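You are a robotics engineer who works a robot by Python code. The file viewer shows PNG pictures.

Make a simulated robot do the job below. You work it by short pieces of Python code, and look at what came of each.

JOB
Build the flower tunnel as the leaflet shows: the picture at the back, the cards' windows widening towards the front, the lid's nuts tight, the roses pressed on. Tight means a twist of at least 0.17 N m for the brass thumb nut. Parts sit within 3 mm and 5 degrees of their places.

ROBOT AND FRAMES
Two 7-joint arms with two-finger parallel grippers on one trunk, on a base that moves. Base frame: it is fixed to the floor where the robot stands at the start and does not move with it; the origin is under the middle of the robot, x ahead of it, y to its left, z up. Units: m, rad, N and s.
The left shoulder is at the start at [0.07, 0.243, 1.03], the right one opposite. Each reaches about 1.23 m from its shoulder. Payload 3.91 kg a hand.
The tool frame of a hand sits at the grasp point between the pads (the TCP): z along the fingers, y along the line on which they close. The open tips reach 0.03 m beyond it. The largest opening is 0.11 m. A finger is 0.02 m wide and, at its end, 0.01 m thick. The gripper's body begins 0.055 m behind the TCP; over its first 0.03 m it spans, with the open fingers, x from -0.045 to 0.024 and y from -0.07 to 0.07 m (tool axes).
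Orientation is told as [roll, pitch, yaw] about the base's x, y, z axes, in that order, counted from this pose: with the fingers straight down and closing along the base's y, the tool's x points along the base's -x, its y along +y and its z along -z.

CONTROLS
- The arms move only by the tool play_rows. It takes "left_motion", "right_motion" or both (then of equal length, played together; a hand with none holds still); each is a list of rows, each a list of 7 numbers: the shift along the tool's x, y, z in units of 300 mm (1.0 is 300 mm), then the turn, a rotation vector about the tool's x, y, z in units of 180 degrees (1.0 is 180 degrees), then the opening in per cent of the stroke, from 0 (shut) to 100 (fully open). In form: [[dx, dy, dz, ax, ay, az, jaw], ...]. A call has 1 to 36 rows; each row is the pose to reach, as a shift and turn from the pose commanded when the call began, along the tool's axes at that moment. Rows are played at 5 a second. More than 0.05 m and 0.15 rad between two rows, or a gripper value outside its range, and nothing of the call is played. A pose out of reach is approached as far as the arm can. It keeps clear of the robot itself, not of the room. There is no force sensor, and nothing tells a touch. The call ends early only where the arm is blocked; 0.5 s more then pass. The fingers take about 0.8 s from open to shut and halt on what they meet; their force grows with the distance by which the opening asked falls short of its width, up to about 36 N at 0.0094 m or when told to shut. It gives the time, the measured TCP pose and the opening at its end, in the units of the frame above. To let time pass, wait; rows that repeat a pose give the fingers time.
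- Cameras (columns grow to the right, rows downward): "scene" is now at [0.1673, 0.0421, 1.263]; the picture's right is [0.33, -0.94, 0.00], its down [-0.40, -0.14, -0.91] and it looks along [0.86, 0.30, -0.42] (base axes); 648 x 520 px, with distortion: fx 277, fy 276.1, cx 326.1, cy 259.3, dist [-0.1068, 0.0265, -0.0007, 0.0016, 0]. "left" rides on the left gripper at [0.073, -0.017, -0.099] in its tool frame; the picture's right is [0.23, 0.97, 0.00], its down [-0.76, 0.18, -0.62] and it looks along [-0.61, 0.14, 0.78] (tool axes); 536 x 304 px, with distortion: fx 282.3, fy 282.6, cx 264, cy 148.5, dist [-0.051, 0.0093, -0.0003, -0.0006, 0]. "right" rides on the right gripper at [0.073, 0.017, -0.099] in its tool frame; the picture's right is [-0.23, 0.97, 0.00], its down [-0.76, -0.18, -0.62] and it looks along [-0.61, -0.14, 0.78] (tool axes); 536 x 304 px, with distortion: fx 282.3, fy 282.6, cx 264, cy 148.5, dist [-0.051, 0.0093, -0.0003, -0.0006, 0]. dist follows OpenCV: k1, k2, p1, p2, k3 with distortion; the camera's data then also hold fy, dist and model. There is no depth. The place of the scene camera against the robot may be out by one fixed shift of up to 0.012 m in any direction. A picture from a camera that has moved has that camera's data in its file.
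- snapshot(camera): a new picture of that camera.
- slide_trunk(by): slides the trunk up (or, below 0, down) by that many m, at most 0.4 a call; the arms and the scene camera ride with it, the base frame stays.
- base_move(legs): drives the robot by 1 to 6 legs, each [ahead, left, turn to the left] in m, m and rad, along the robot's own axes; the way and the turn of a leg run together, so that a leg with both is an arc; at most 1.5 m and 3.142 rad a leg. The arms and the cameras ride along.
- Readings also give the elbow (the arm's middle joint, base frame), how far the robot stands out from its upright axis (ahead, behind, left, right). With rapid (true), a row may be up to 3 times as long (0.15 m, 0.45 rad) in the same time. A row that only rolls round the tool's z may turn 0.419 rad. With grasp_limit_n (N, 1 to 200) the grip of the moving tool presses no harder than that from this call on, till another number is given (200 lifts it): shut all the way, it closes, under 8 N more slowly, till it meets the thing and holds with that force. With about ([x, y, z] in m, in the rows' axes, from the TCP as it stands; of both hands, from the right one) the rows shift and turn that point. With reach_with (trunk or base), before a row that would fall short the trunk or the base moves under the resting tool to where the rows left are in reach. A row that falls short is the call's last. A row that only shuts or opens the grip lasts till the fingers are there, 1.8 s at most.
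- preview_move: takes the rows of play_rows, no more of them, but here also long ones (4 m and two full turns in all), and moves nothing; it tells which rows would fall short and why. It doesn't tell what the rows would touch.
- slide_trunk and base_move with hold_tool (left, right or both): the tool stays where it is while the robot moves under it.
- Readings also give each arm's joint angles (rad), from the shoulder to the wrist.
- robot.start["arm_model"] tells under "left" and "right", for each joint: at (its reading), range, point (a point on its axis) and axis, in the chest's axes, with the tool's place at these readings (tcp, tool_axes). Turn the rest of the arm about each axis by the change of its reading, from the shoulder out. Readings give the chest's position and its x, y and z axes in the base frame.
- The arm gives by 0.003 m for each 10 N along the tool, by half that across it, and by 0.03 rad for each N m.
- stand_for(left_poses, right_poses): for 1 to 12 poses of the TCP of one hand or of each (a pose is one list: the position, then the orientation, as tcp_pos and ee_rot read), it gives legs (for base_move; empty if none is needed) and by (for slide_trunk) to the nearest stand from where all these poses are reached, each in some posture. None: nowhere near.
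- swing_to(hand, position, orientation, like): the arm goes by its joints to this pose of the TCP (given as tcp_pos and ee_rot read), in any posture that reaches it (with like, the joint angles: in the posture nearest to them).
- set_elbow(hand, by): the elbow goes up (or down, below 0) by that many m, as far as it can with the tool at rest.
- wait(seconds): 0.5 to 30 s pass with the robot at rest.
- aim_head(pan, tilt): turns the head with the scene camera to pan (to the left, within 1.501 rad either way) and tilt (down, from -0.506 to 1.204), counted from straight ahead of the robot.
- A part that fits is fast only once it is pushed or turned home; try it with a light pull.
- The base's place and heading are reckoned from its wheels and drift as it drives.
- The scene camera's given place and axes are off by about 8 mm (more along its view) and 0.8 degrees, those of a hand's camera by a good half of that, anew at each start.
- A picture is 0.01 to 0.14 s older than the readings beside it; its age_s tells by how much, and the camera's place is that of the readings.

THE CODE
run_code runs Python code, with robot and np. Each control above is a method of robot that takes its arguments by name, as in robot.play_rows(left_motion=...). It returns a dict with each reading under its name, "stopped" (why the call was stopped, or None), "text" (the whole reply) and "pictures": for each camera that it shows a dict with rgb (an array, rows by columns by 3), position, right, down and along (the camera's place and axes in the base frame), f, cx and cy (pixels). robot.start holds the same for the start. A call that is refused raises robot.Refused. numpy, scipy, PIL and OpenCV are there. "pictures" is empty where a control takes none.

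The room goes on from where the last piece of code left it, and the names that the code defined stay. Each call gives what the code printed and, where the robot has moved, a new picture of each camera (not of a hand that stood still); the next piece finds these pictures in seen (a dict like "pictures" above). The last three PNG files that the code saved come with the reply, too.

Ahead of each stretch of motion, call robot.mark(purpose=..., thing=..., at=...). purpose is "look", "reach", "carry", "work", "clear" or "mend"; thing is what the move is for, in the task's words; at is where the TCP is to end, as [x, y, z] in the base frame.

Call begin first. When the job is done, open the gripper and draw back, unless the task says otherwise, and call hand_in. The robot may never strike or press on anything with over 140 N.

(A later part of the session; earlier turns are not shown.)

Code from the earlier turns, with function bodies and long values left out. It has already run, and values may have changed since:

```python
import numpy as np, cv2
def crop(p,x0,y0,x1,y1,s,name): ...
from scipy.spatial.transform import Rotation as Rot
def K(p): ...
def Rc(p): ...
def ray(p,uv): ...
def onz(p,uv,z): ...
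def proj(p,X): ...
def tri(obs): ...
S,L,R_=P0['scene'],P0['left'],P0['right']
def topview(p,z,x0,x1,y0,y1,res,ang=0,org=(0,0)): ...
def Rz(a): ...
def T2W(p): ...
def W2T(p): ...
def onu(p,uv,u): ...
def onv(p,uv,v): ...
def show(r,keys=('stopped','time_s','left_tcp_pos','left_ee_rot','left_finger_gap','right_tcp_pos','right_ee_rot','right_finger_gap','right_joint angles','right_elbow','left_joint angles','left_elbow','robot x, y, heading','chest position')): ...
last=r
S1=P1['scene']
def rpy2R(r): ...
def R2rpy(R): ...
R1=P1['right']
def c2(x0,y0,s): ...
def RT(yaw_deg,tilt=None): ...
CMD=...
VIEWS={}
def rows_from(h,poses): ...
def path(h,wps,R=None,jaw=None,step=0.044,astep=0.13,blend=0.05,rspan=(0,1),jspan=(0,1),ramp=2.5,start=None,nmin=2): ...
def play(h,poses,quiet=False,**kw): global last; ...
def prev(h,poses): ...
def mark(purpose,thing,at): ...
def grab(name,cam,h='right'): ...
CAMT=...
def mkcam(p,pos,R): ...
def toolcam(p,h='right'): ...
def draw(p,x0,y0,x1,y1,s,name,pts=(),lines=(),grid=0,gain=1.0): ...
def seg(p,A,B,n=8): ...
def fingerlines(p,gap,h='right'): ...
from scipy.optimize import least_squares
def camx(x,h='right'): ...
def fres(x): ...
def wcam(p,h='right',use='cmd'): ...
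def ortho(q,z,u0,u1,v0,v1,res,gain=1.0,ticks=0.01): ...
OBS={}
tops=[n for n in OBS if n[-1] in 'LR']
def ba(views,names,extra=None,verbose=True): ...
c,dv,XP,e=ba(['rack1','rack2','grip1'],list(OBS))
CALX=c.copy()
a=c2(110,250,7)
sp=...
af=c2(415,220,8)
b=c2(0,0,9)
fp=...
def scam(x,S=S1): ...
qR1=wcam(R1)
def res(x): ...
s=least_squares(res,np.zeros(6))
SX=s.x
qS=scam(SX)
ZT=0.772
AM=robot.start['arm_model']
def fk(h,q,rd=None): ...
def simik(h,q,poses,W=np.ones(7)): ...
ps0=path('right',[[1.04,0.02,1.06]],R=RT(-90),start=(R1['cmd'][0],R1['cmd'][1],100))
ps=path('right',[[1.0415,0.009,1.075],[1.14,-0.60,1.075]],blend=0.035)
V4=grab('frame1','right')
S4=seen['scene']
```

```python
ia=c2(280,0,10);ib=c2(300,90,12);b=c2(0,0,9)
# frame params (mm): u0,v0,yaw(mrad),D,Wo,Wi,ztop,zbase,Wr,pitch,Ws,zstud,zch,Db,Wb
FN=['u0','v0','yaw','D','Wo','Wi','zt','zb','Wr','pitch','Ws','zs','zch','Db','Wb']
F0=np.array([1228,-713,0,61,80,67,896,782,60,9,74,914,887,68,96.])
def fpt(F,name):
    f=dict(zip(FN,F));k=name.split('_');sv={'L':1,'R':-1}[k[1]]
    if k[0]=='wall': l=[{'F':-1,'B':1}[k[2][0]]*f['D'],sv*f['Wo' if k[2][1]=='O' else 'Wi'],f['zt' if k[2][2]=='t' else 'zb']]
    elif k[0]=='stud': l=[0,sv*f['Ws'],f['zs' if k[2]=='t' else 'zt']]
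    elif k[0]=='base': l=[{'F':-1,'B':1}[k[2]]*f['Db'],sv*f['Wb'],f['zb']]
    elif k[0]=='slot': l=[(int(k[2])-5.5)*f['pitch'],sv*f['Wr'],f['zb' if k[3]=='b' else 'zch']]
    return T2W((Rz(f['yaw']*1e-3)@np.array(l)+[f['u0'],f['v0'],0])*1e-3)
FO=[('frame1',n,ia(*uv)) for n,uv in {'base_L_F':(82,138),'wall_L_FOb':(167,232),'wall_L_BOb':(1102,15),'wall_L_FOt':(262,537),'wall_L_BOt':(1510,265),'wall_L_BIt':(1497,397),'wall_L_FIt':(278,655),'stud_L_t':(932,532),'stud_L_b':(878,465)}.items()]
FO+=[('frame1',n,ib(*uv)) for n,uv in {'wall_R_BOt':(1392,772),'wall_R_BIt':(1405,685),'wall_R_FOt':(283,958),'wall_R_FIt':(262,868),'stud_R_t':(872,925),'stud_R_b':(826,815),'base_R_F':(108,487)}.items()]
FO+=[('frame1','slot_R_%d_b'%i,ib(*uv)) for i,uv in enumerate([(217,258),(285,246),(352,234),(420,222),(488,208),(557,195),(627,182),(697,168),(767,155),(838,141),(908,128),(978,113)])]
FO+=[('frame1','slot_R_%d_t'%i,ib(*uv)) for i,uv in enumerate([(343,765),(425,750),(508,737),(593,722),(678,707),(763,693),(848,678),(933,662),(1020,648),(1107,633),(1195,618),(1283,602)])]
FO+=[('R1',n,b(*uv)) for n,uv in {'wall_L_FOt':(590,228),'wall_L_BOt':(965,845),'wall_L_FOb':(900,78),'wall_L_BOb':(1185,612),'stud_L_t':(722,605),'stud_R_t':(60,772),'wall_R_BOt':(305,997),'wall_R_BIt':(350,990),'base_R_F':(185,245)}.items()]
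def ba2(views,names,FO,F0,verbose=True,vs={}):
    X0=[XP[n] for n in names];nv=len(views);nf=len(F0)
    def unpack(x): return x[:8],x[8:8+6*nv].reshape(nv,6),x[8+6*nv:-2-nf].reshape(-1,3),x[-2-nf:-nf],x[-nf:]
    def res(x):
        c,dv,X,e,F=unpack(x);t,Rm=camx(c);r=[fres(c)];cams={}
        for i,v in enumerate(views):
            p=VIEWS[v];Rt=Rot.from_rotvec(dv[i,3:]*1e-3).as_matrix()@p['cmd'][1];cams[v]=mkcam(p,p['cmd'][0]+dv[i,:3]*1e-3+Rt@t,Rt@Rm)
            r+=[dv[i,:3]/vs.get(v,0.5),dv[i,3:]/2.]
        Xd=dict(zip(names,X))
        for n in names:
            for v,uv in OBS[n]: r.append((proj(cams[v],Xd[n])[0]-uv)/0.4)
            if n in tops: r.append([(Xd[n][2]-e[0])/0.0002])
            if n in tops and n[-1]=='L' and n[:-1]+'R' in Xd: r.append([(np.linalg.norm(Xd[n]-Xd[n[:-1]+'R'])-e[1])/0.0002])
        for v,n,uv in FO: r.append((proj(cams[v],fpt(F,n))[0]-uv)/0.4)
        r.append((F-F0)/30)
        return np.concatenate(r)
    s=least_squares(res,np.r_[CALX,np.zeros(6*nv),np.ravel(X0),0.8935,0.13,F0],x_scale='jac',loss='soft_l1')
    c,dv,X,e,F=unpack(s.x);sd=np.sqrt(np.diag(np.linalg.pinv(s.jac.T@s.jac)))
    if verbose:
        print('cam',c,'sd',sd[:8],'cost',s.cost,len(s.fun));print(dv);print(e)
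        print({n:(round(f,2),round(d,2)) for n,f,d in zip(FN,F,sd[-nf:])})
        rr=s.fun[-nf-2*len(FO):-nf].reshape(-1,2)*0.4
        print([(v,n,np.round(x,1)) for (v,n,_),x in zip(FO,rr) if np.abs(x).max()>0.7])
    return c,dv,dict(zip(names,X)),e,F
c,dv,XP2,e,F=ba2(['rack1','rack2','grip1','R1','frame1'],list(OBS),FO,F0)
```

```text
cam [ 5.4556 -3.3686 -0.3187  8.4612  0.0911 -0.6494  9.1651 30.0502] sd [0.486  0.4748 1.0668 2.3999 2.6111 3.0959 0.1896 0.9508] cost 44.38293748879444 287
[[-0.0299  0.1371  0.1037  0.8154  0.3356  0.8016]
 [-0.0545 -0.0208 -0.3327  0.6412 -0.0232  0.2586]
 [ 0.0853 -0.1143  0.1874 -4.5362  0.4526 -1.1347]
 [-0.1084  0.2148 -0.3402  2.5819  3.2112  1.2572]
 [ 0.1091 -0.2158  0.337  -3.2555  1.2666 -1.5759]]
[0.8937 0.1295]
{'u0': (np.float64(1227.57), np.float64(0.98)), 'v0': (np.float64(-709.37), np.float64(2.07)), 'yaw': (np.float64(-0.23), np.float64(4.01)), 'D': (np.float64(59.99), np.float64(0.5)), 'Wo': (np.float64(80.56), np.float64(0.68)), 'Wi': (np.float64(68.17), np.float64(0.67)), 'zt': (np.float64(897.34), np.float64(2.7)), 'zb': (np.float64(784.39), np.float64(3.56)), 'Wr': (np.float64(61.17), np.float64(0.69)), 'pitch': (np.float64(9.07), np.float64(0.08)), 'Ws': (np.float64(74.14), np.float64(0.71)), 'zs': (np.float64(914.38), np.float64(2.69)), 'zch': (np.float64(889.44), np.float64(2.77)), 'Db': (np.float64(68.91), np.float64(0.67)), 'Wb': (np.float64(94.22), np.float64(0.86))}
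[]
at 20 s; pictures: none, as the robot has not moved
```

```python
CALX=c.copy();CAMT['right']=list(camx(c));XP=XP2
ic=c2(415,185,10);q4=scam(SX,S4)
cs=[onu(q4,ic(*uv),1.139) for uv in ((218,220),(783,235),(110,633),(622,638))]
print(np.array(cs));print('w',cs[0][1]-cs[1][1],cs[2][1]-cs[3][1],'h',cs[0][2]-cs[2][2],cs[1][2]-cs[3][2])
print('stud chk',proj(q4,fpt(F,'stud_R_t')),ic(848,555))
def cardlines(q,zt=0.0137,H=0.11,t=0.001):
    return [seg(q,[0.065,y,z],[-0.065,y,z]) for y,z in ((t,zt),(-t,zt),(t,zt+H))]
qt=toolcam(V4)
draw(V4,225,0,305,125,10,'a.png',lines=cardlines(qt))
draw(V4,225,0,305,125,10,'b.png')
ps=path('right',[[1.2773,-0.7094,1.05]])
for q,e_ in simik('right',last['right_joint angles'],ps)[::2]: print(np.round(q,2),np.round(e_,2))
ps=path('right',[[1.178,-0.7094,1.05],[1.178,-0.7094,0.92]])
print(simik('right',last['right_joint angles'],ps)[-1])
```

```text
[[ 1.139  -0.5378  1.0591]
 [ 1.139  -0.67    1.0581]
 [ 1.139  -0.5378  0.9472]
 [ 1.139  -0.6691  0.9463]]
w 0.13215513516301414 0.1312807664698057 h 0.11191184832460555 0.111775047572229
stud chk [[497.9464 239.5692]] (499.35, 240.05)
[ 1.9   0.98 -1.74  1.89 -1.36  1.62 -0.66] [ 0.81 -0.97  1.23]
[ 1.88  0.97 -1.75  1.76 -1.39  1.62 -0.78] [ 0.82 -0.97  1.23]
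[ 1.85  0.94 -1.76  1.59 -1.41  1.61 -0.92] [ 0.83 -0.96  1.22]
[ 1.84  0.92 -1.76  1.51 -1.41  1.6  -0.98] [ 0.84 -0.95  1.22]
(array([ 1.7386,  1.0782, -1.8277,  1.8009, -1.5192,  1.4494, -0.8525]), array([ 0.7791, -1.006 ,  1.1686]))
at 20 s; pictures: a.png, b.png
```

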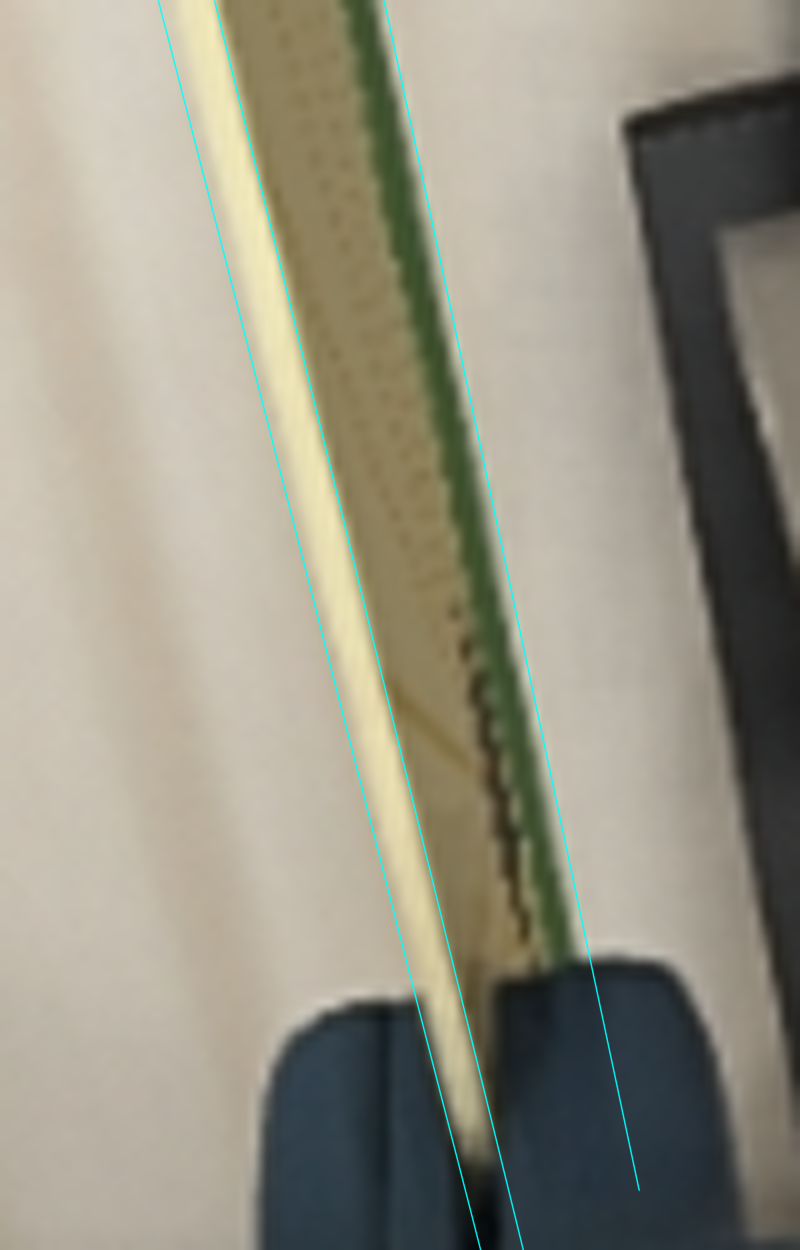

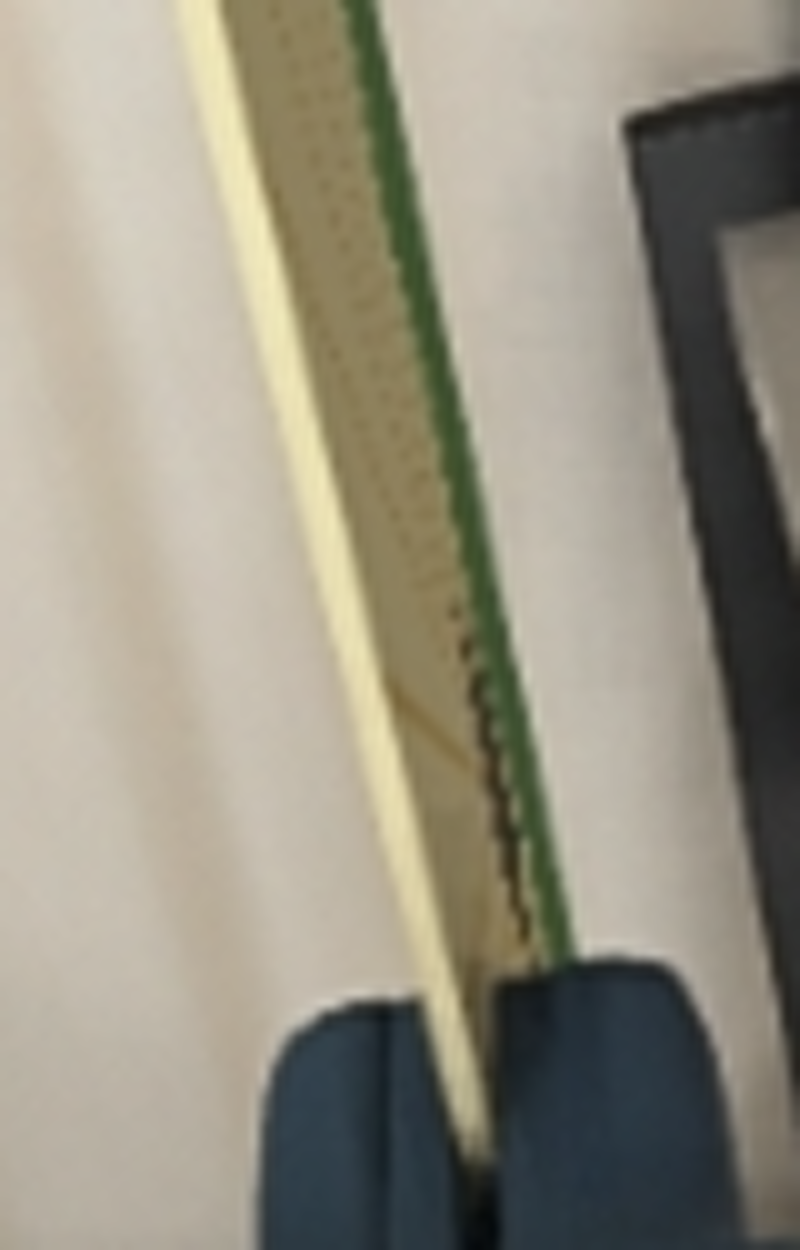

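```python
RFR=RT(-90.0)
def slotT(i,F_=None,z=0):
    f=dict(zip(FN,F if F_ is None else F_));p=(Rz(f['yaw']*1e-3)@np.array([(i-5.5)*f['pitch'],0,0])+[f['u0'],f['v0'],0])*1e-3;p[2]=z;return p
ps=path('right',[slotT(11,z=1.062),slotT(11,z=1.033)],R=RFR,blend=0.02,step=0.04)
r=play('right',ps)
V5=grab('frame2','right')
q=wcam(V5)
pp=[proj(q,fpt(F,n))[0] for n in ['wall_R_BOt','wall_R_BIt','wall_R_FOt','wall_R_FIt','stud_R_t','stud_R_b','base_R_F','wall_L_FOt','wall_L_FIt']+['slot_R_%d_%s'%(i,k) for i in range(12) for k in 'bt']]
draw(V5,0,0,536,304,3,'a.png',pts=pp,gain=1.3)
```

```text
t=22.8 n=8 stop=None cmd=[ 1.2775 -0.7094  1.033 ] err(mm)=[-2.9 -4.3  2.4] rot(mrad)=[-4.  1.  2.] gap=0.0004 elbow=[ 0.83 -0.96  1.21] q=[1.831, 0.946, -1.761, 1.541, -1.428, 1.592, -0.984] chestz=1.1303
at 23 s; pictures: scene, right, a.png
```

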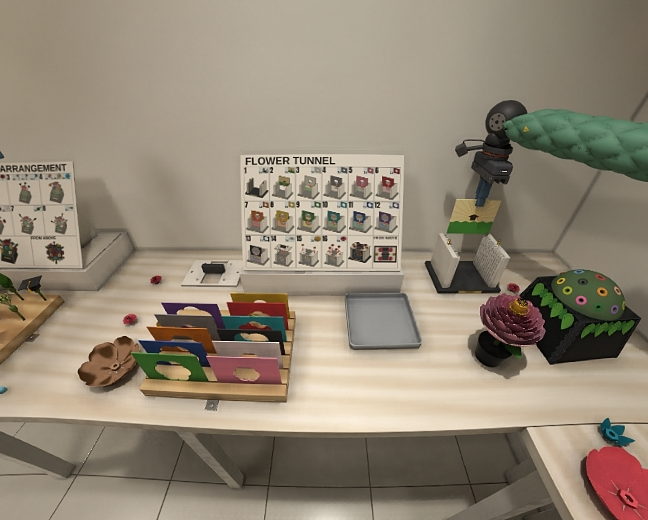

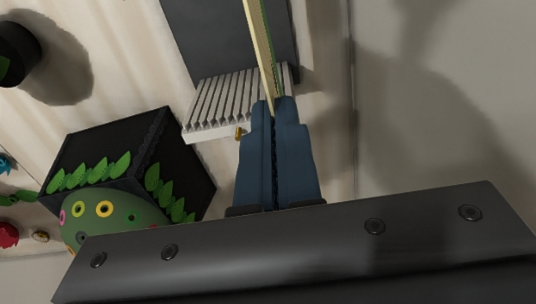

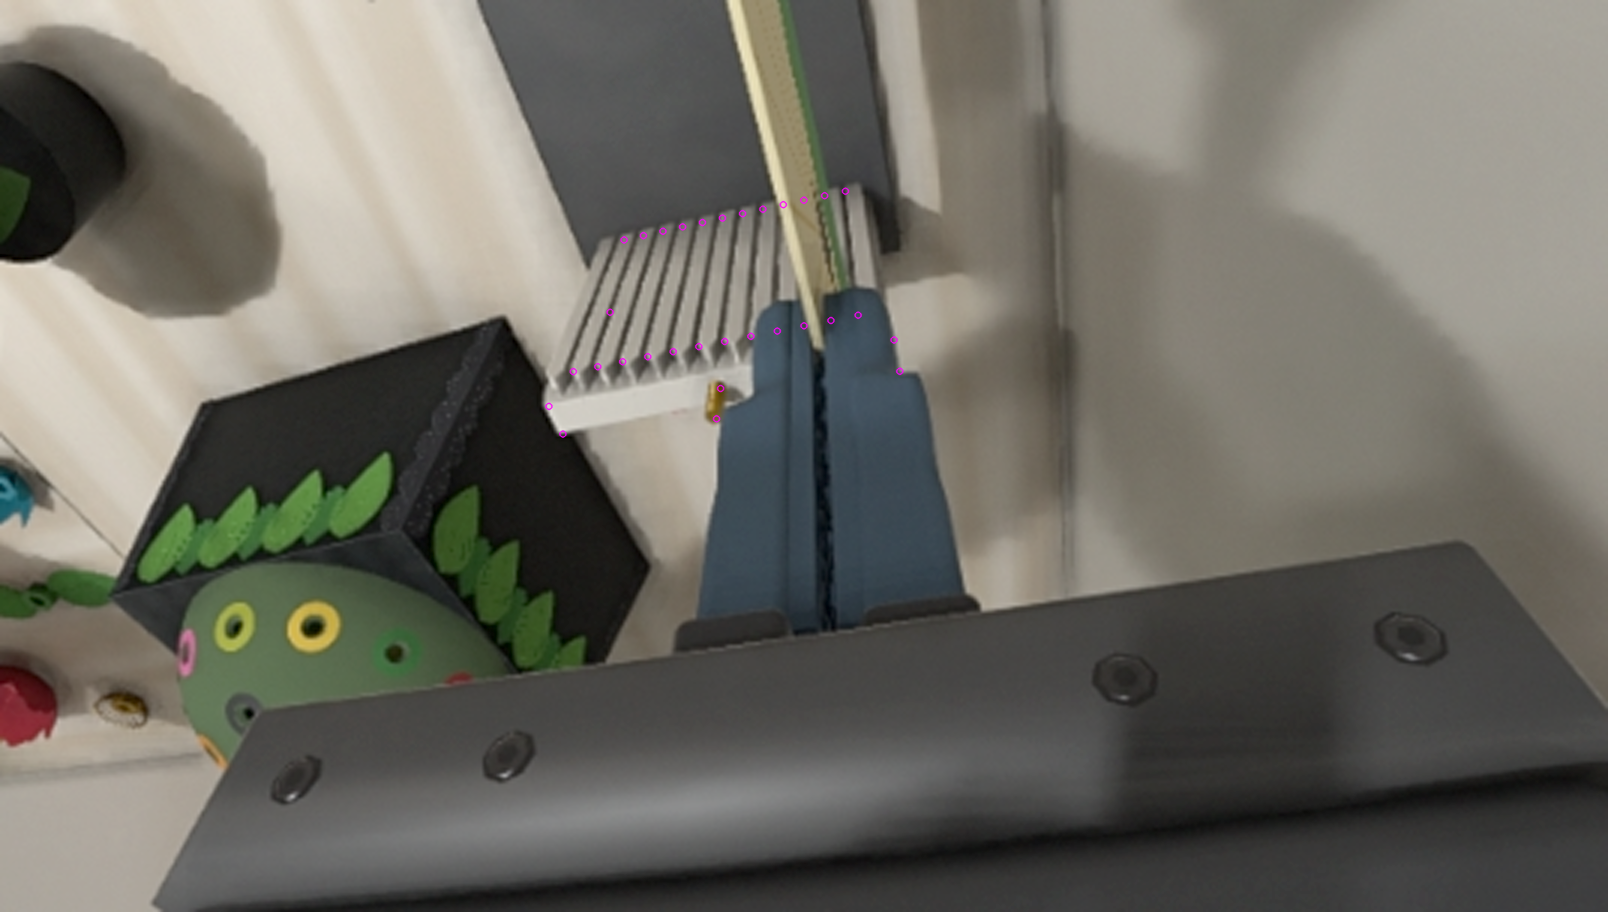

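```python
draw(V5,172,50,308,150,11,'a.png',gain=1.0)
S5=seen['scene'];q5=scam(SX,S5)
tp,Rt=CMD['right'][:2]
cc=[tp+Rt@np.array([x,0,z]) for x,z in ((0.065,0.0163),(-0.065,0.0163),(0.065,0.1263),(-0.065,0.1263))]
draw(S5,420,190,520,300,11,'b.png',pts=list(proj(q5,cc))+[proj(q5,fpt(F,n))[0] for n in ('stud_L_t','stud_R_t','wall_L_BOt','wall_R_BOt','wall_L_FOt','wall_R_FOt')])
```

```text
at 23 s; pictures: a.png, b.png
```

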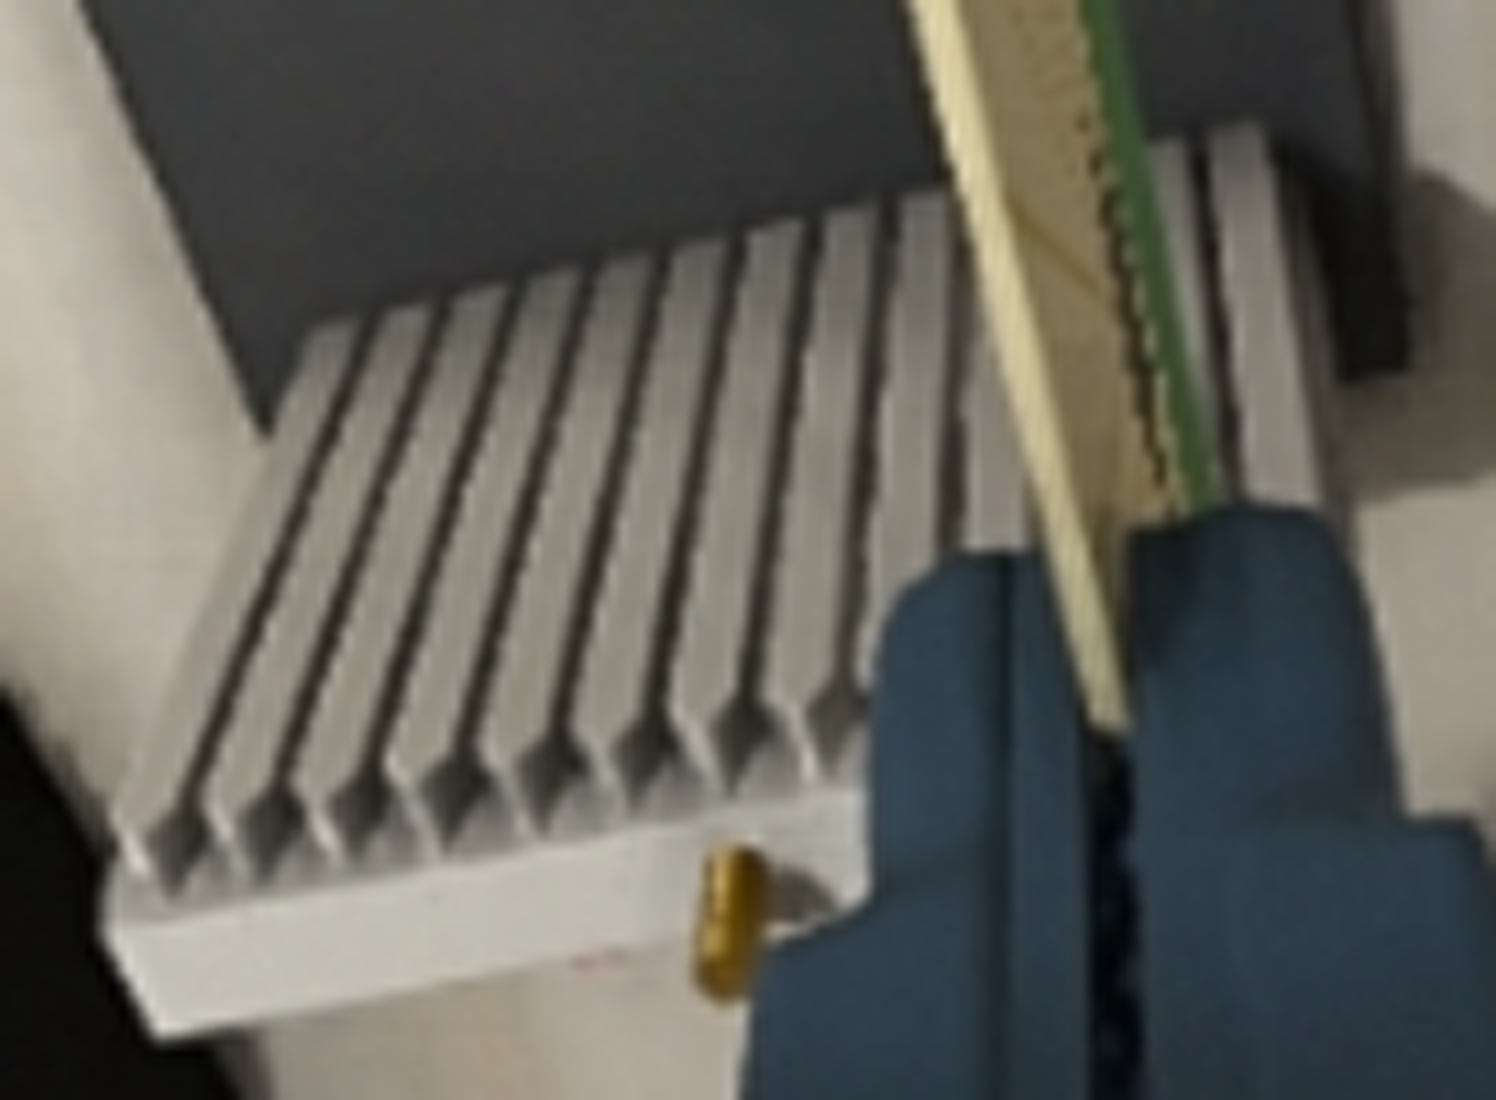

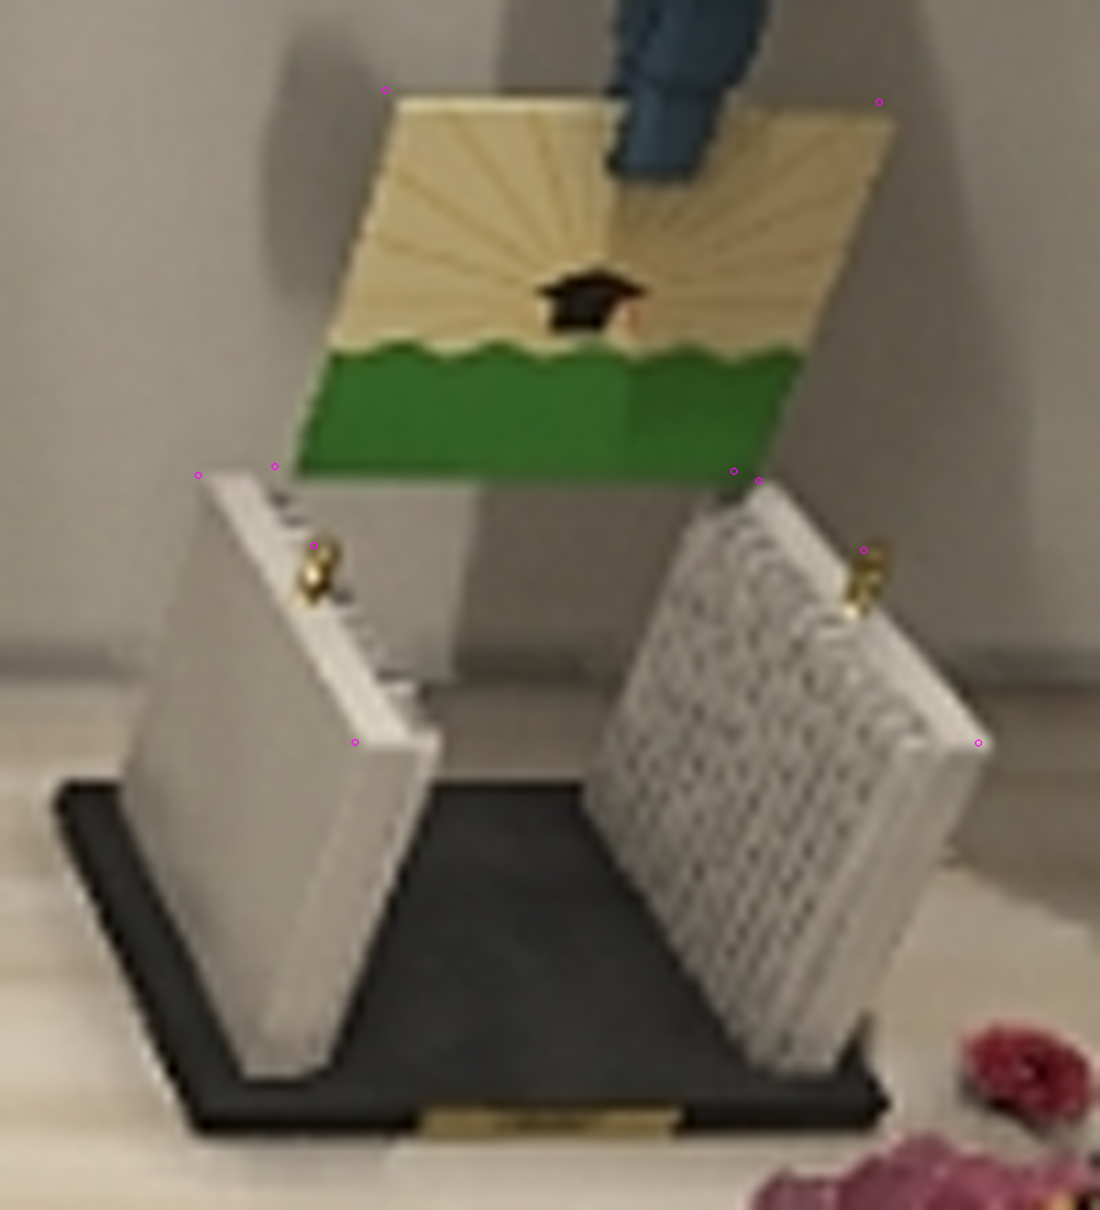

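```python
ia=c2(172,50,11)
FO+=[('frame2',n,ia(*uv)) for n,uv in {'wall_R_FOt':(160,1042),'wall_R_FIt':(103,932),'stud_R_t':(722,975),'stud_R_b':(738,860),'base_R_B':(1408,368),'slot_R_11_b':(1197,137)}.items()]
FO+=[('frame2','slot_R_%d_t'%i,ia(*uv)) for i,uv in enumerate([(192,812),(283,797),(374,780),(466,762),(560,743),(654,723),(748,703),(845,682)])]
FO+=[('frame2','slot_R_%d_b'%i,ia(*uv)) for i,uv in enumerate([(370,318),(441,303),(513,285),(587,266),(660,249),(737,232),(812,213),(887,197)])]
c,dv,XP2,e,F2=ba2(['rack1','rack2','grip1','R1','frame1','frame2'],list(OBS),FO,F0)
isb=c2(420,190,11)
so={'stud_L_t':(325,547),'stud_R_t':(874,553),'wall_L_BOt':(205,476),'wall_R_BOt':(770,482),'wall_L_FOt':(364,748),'wall_R_FOt':(991,748),'wall_L_FOb':(245,1078),'wall_R_FOb':(822,1075),'base_L_B':(57,783),'wall_L_BOb':(118,792)}
def fitscene(S,so,F,conv):
    s=least_squares(lambda x:np.r_[np.concatenate([(proj(scam(x,S),fpt(F,n))[0]-conv(*uv))/0.3 for n,uv in so.items()]),(x[:3]-SX[:3])/3,(x[3:]-SX[3:])/5],SX);print(s.x,s.cost);return scam(s.x,S)
q5=fitscene(S5,so,F2,isb)
for uv in ((396,97),(895,113),(295,474),(753,482)): print(onu(q5,isb(*uv),1.277))
```

```text
cam [ 5.8769 -3.4146 -0.1645  8.086  -2.8345 -0.6783  9.1843 30.0385] sd [0.465  0.4069 1.0565 2.155  2.2726 2.7708 0.1893 0.9494] cost 65.1226714316089 337
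[[-0.0958  0.2335  0.0923  1.3919  0.6845  0.6526]
 [-0.0447  0.0011 -0.3179  0.7033  0.0694  0.3003]
 [ 0.1442 -0.235   0.1899 -4.4351  0.3876 -1.0134]
 [-0.1024  0.1397 -0.27    0.611   3.6697  1.0537]
 [ 0.1412 -0.1465  1.5478 -1.0246  2.1661 -1.3653]
 [-0.0351  0.0051 -0.2766 -2.7715 -8.2051 -0.0439]]
[0.8937 0.1297]
{'u0': (np.float64(1227.72), np.float64(0.58)), 'v0': (np.float64(-709.07), np.float64(1.05)), 'yaw': (np.float64(-0.61), np.float64(3.38)), 'D': (np.float64(59.93), np.float64(0.31)), 'Wo': (np.float64(80.56), np.float64(0.39)), 'Wi': (np.float64(67.94), np.float64(0.4)), 'zt': (np.float64(898.81), np.float64(1.92)), 'zb': (np.float64(786.59), np.float64(2.43)), 'Wr': (np.float64(60.8), np.float64(0.43)), 'pitch': (np.float64(9.07), np.float64(0.06)), 'Ws': (np.float64(73.79), np.float64(0.41)), 'zs': (np.float64(915.7), np.float64(1.91)), 'zch': (np.float64(891.8), np.float64(1.95)), 'Db': (np.float64(68.96), np.float64(0.52)), 'Wb': (np.float64(94.33), np.float64(0.61))}
[('R1', 'stud_L_t', array([-0.7, -0.4])), ('frame2', 'stud_R_b', array([-0.1,  0.7]))]
[ 7.1981 10.2303 -3.9132  1.6003 -3.7085 -3.9702] 6.45480755412294
[ 1.277  -0.6441  1.0167]
[ 1.277  -0.7756  1.0157]
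[ 1.277  -0.6472  0.9064]
[ 1.277  -0.7771  0.9055]
at 23 s; pictures: none, as the robot has not moved
```

```python
from scipy.ndimage import map_coordinates, gaussian_filter1d
def edgepts(q,A,B,n=12,rng=2.0,t0=0.08,t1=0.92,minG=4):
    """find subpixel edge near projected segment; returns (t,uv,normal,strength)"""
    im=q['rgb'].astype(float);out=[]
    for t in np.linspace(t0,t1,n):
        X=A+(B-A)*t;uv,uv2=proj(q,[X,X+(B-A)*0.01]);d=uv2-uv;d/=np.linalg.norm(d);nn=np.array([-d[1],d[0]])
        if not(2<uv[0]<im.shape[1]-3 and 2<uv[1]<im.shape[0]-3): continue
        ss=np.arange(-rng-1.5,rng+1.51,0.1);prof=0
        for k in (-1.5,-0.75,0,0.75,1.5):
            P=uv+d*k+ss[:,None]*nn
            prof=prof+np.stack([map_coordinates(im[...,ch],[P[:,1],P[:,0]],order=1) for ch in range(3)],1)/5
        g=np.linalg.norm(gaussian_filter1d(prof,5,axis=0,order=1),axis=1)*10
        m=np.abs(ss)<=rng;i=np.argmax(g*m)
        if g[i]<minG or abs(ss[i])>=rng-0.05: continue
        out.append((t,uv+ss[i]*nn,nn,g[i]))
    return out
def fitedges(qf,segf,x0,prior,iters=3,rng=2.0,sig=0.3,**kw):
    x=np.array(x0,float)
    for it in range(iters):
        E=[edgepts(qf(x),A,B,rng=rng if it==0 else 1.3,**kw) for A,B in segf(x)]
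        def res(x):
            q=qf(x);r=[]
            for (A,B),e in zip(segf(x),E):
                if e: r.append(((proj(q,[A+(B-A)*k[0] for k in e])-np.array([k[1] for k in e]))*np.array([k[2] for k in e])).sum(1)/sig)
            return np.r_[np.concatenate(r),(x-x0)/prior]
        s=least_squares(res,x,loss='soft_l1');x=s.x
    return x,s,E
F=F2.copy();CALX=c.copy();CAMT['right']=list(camx(c));XP=XP2
fsegs=[('wall_L_FOt','wall_L_BOt'),('wall_R_FOt','wall_R_BOt'),('wall_L_FOb','wall_L_BOb'),('wall_L_FOb','wall_L_FOt'),('wall_R_FOb','wall_R_FOt'),('wall_L_BOb','wall_L_BOt')]
xs,s,E=fitedges(lambda x:scam(x,S5),lambda x:[(fpt(F,a_),fpt(F,b_)) for a_,b_ in fsegs],np.array([7.2,10.2,-3.9,1.6,-3.7,-4.0]),np.array([1,1,1,3,3,3.]));print(xs,s.cost,len(s.fun))
q5=scam(xs,S5)
def cardsegs(x,u):
    R=Rot.from_euler('x',x[2]*1e-3).as_matrix();C=np.array([u,x[0]*1e-3,x[1]*1e-3])
    P=[T2W(C+R@np.array([0,v,z])) for v,z in ((0.065,0),(-0.065,0),(-0.065,0.11),(0.065,0.11))]
    return [(P[0],P[1]),(P[1],P[2]),(P[2],P[2]+(P[3]-P[2])*0.3),(P[3],P[3]+(P[2]-P[3])*0.4),(P[3],P[0])]
xc,s,E2=fitedges(lambda x:q5,lambda x:cardsegs(x,1.2775),np.array([-711.5,906,0]),np.array([5,5,50.]));print('card bottom centre v,z, roll',xc,s.cost,len(s.fun),'frame v0',F[1])
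draw(S5,420,190,520,300,11,'b.png',pts=[k[1] for e in E+E2 for k in e],lines=[seg(q5,A,B) for A,B in cardsegs(xc,1.2775)]+[seg(q5,fpt(F,a_),fpt(F,b_)) for a_,b_ in fsegs])
```

```text
[11.2216  8.0294 -4.4718  3.749  -1.3792 -2.5172] 40.34840150181662 76
card bottom centre v,z, roll [-710.7068  904.226    17.8763] 21.041203272520676 63 frame v0 -709.0743929837645
at 23 s; pictures: b.png
```

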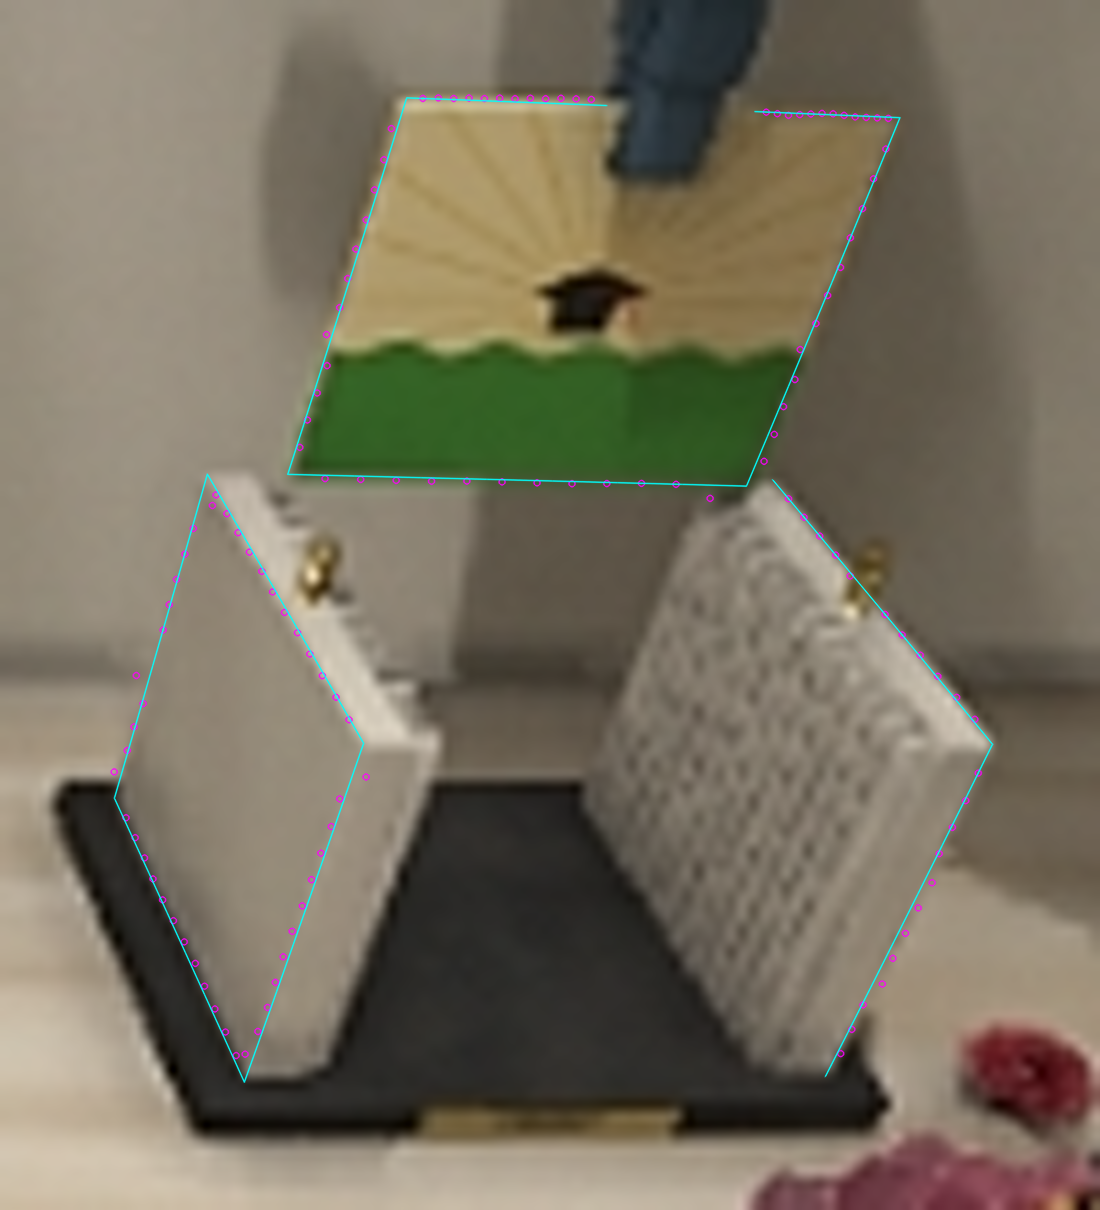

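```python
ps=path('right',[[1.2775,-0.7078,1.028],[1.2775,-0.7078,0.995]],step=0.012,blend=0.005,ramp=1.5)
r=play('right',ps)
V6=grab('frame3','right');S6=robot.snapshot(camera='scene')['pictures']['scene']
draw(V6,150,20,330,180,8,'a.png')
draw(S6,420,190,520,300,11,'b.png',lines=[seg(q5,fpt(F,a_),fpt(F,b_)) for a_,b_ in fsegs])
```

```text
t=24.2 n=5 stop=None cmd=[ 1.2775 -0.7078  0.995 ] err(mm)=[-2.2 -2.5  0.6] rot(mrad)=[-4.  1.  2.] gap=0.0004 elbow=[ 0.83 -0.96  1.2 ] q=[1.808, 0.946, -1.794, 1.552, -1.438, 1.539, -0.979] chestz=1.1279
at 24 s; pictures: scene, right, a.png, b.png
```

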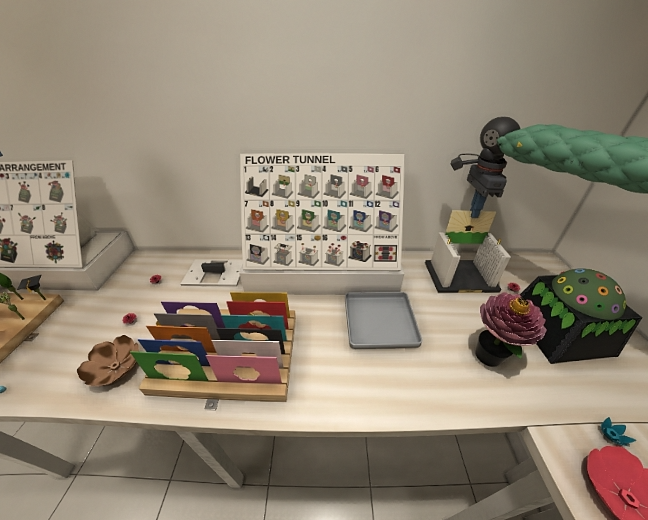

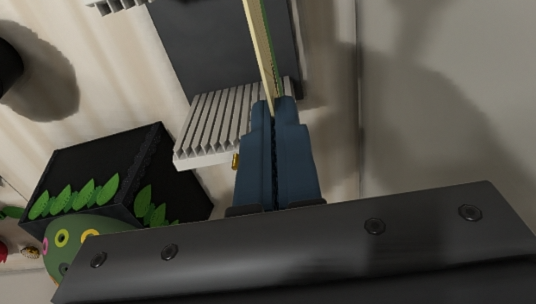

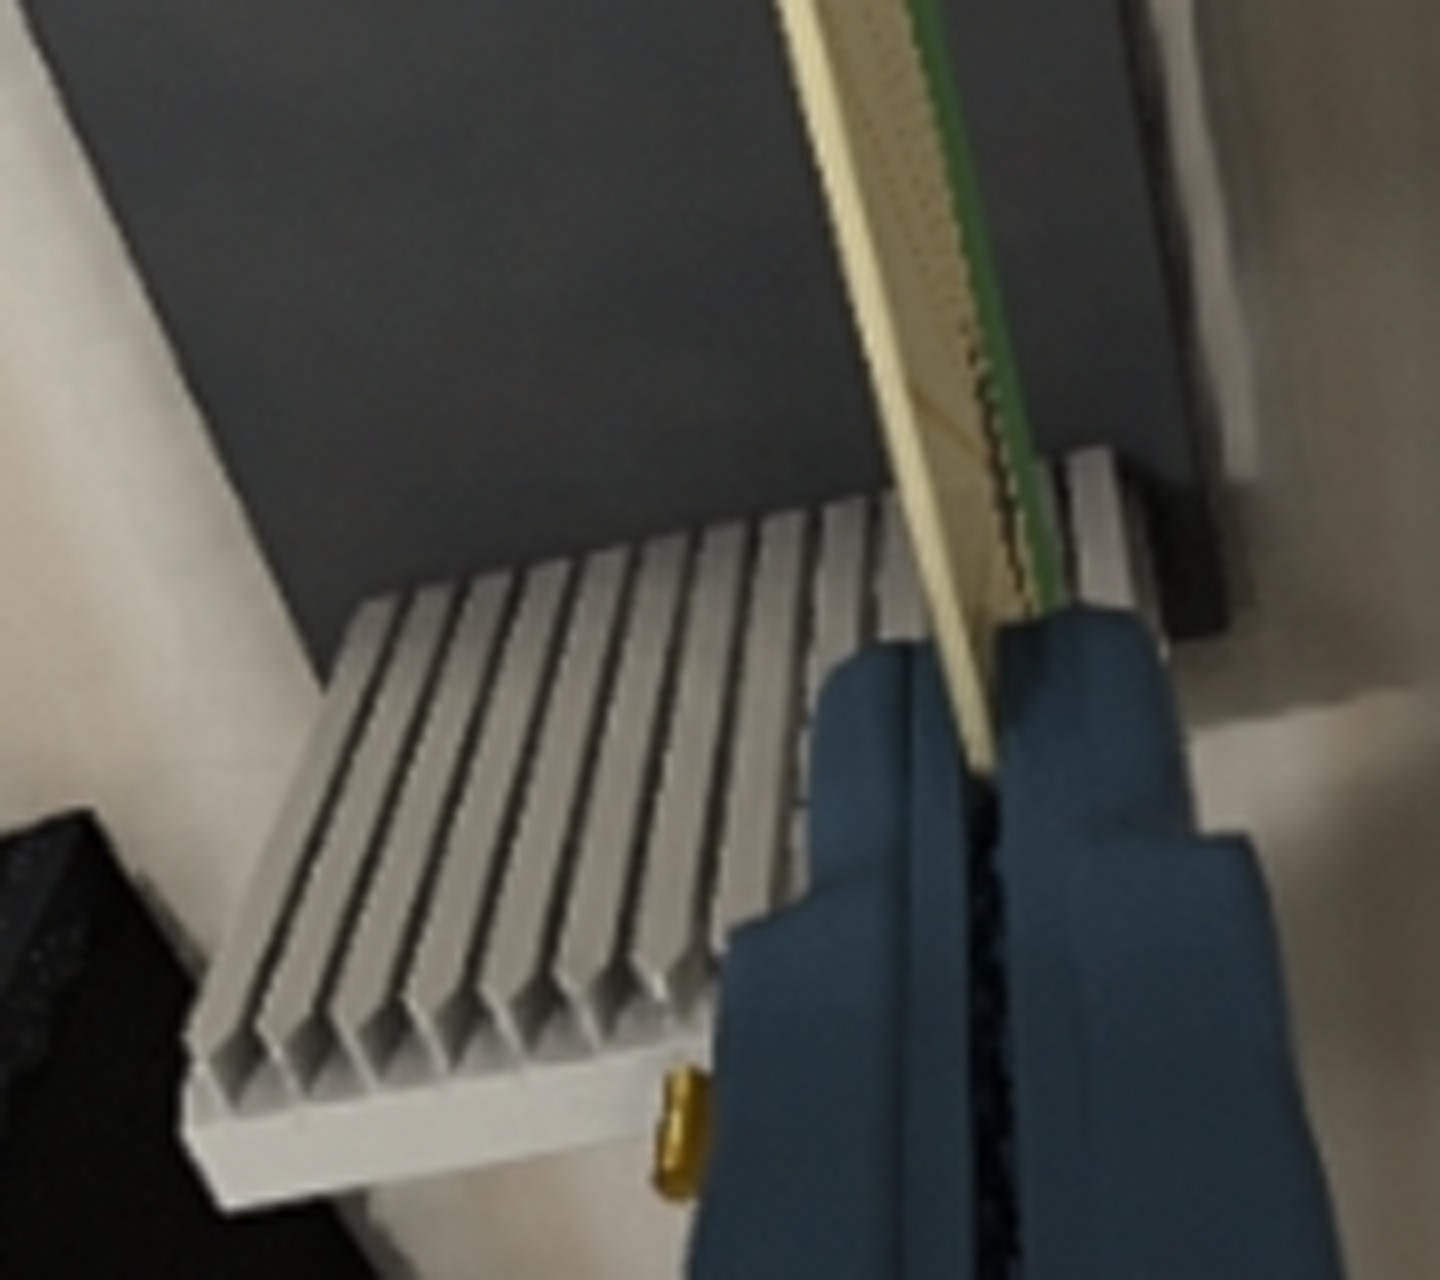

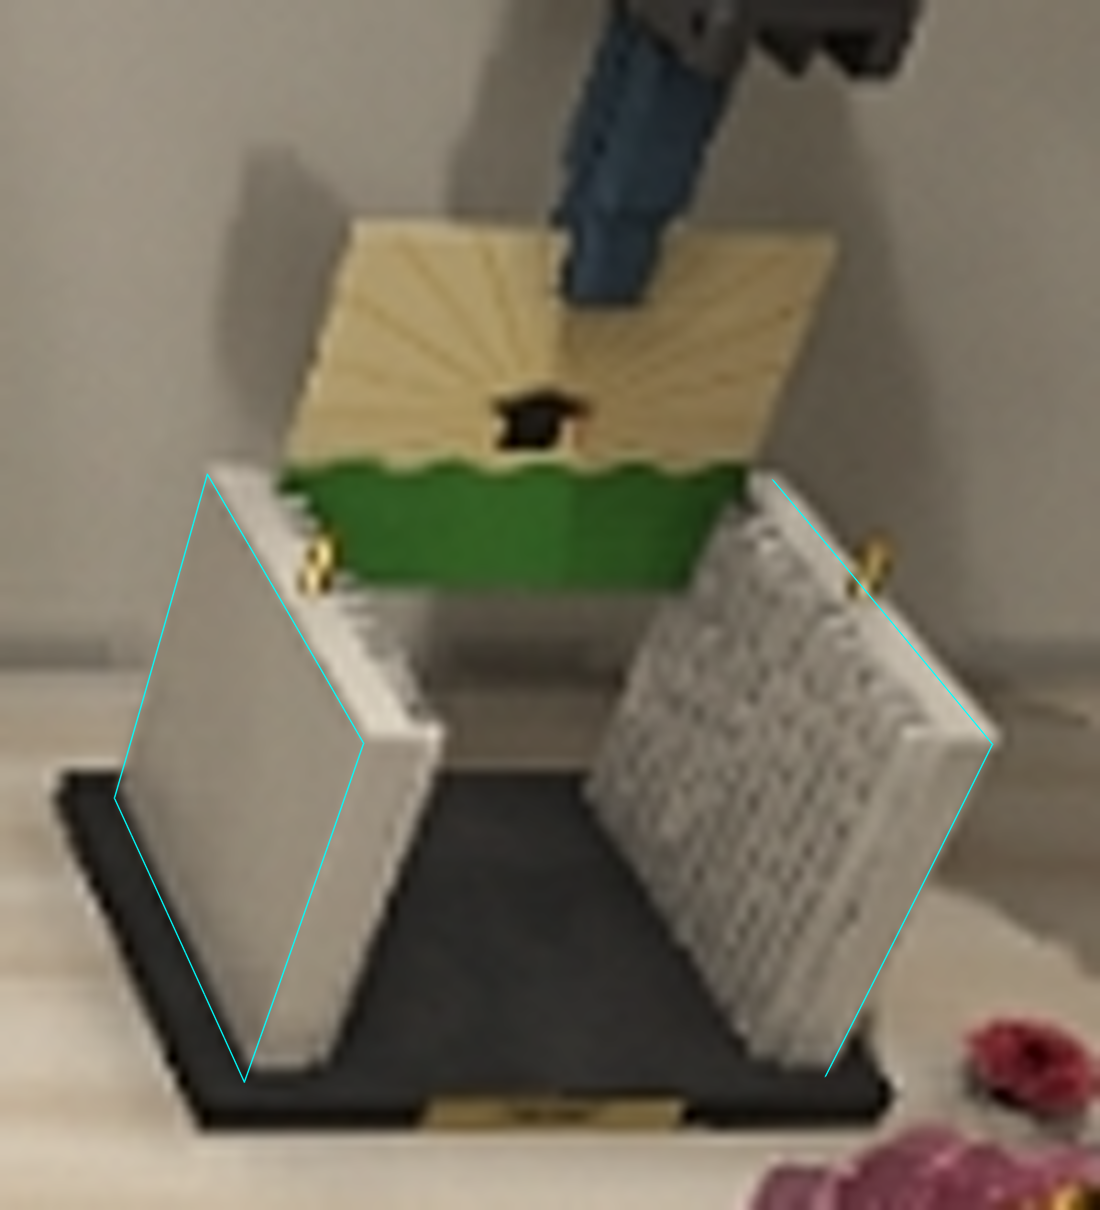

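```python
mark('carry','picture card',[1.2775,-0.7082,0.912])
ps=path('right',[[1.2775,-0.7082,0.912]],step=0.022,ramp=2)
r=play('right',ps)
V7=grab('frame4','right');S7=robot.snapshot(camera='scene')['pictures']['scene']
draw(V7,0,0,536,304,3,'a.png')
draw(S7,420,190,520,300,11,'b.png')
```

```text
t=25.8 n=6 stop=None cmd=[ 1.2775 -0.7082  0.912 ] err(mm)=[-1.7 -4.2  4.6] rot(mrad)=[-4. -1.  2.] gap=0.0004 elbow=[ 0.84 -0.96  1.17] q=[1.707, 0.948, -1.808, 1.555, -1.496, 1.44, -0.976] chestz=1.1335
at 26 s; pictures: scene, right, a.png, b.png
```

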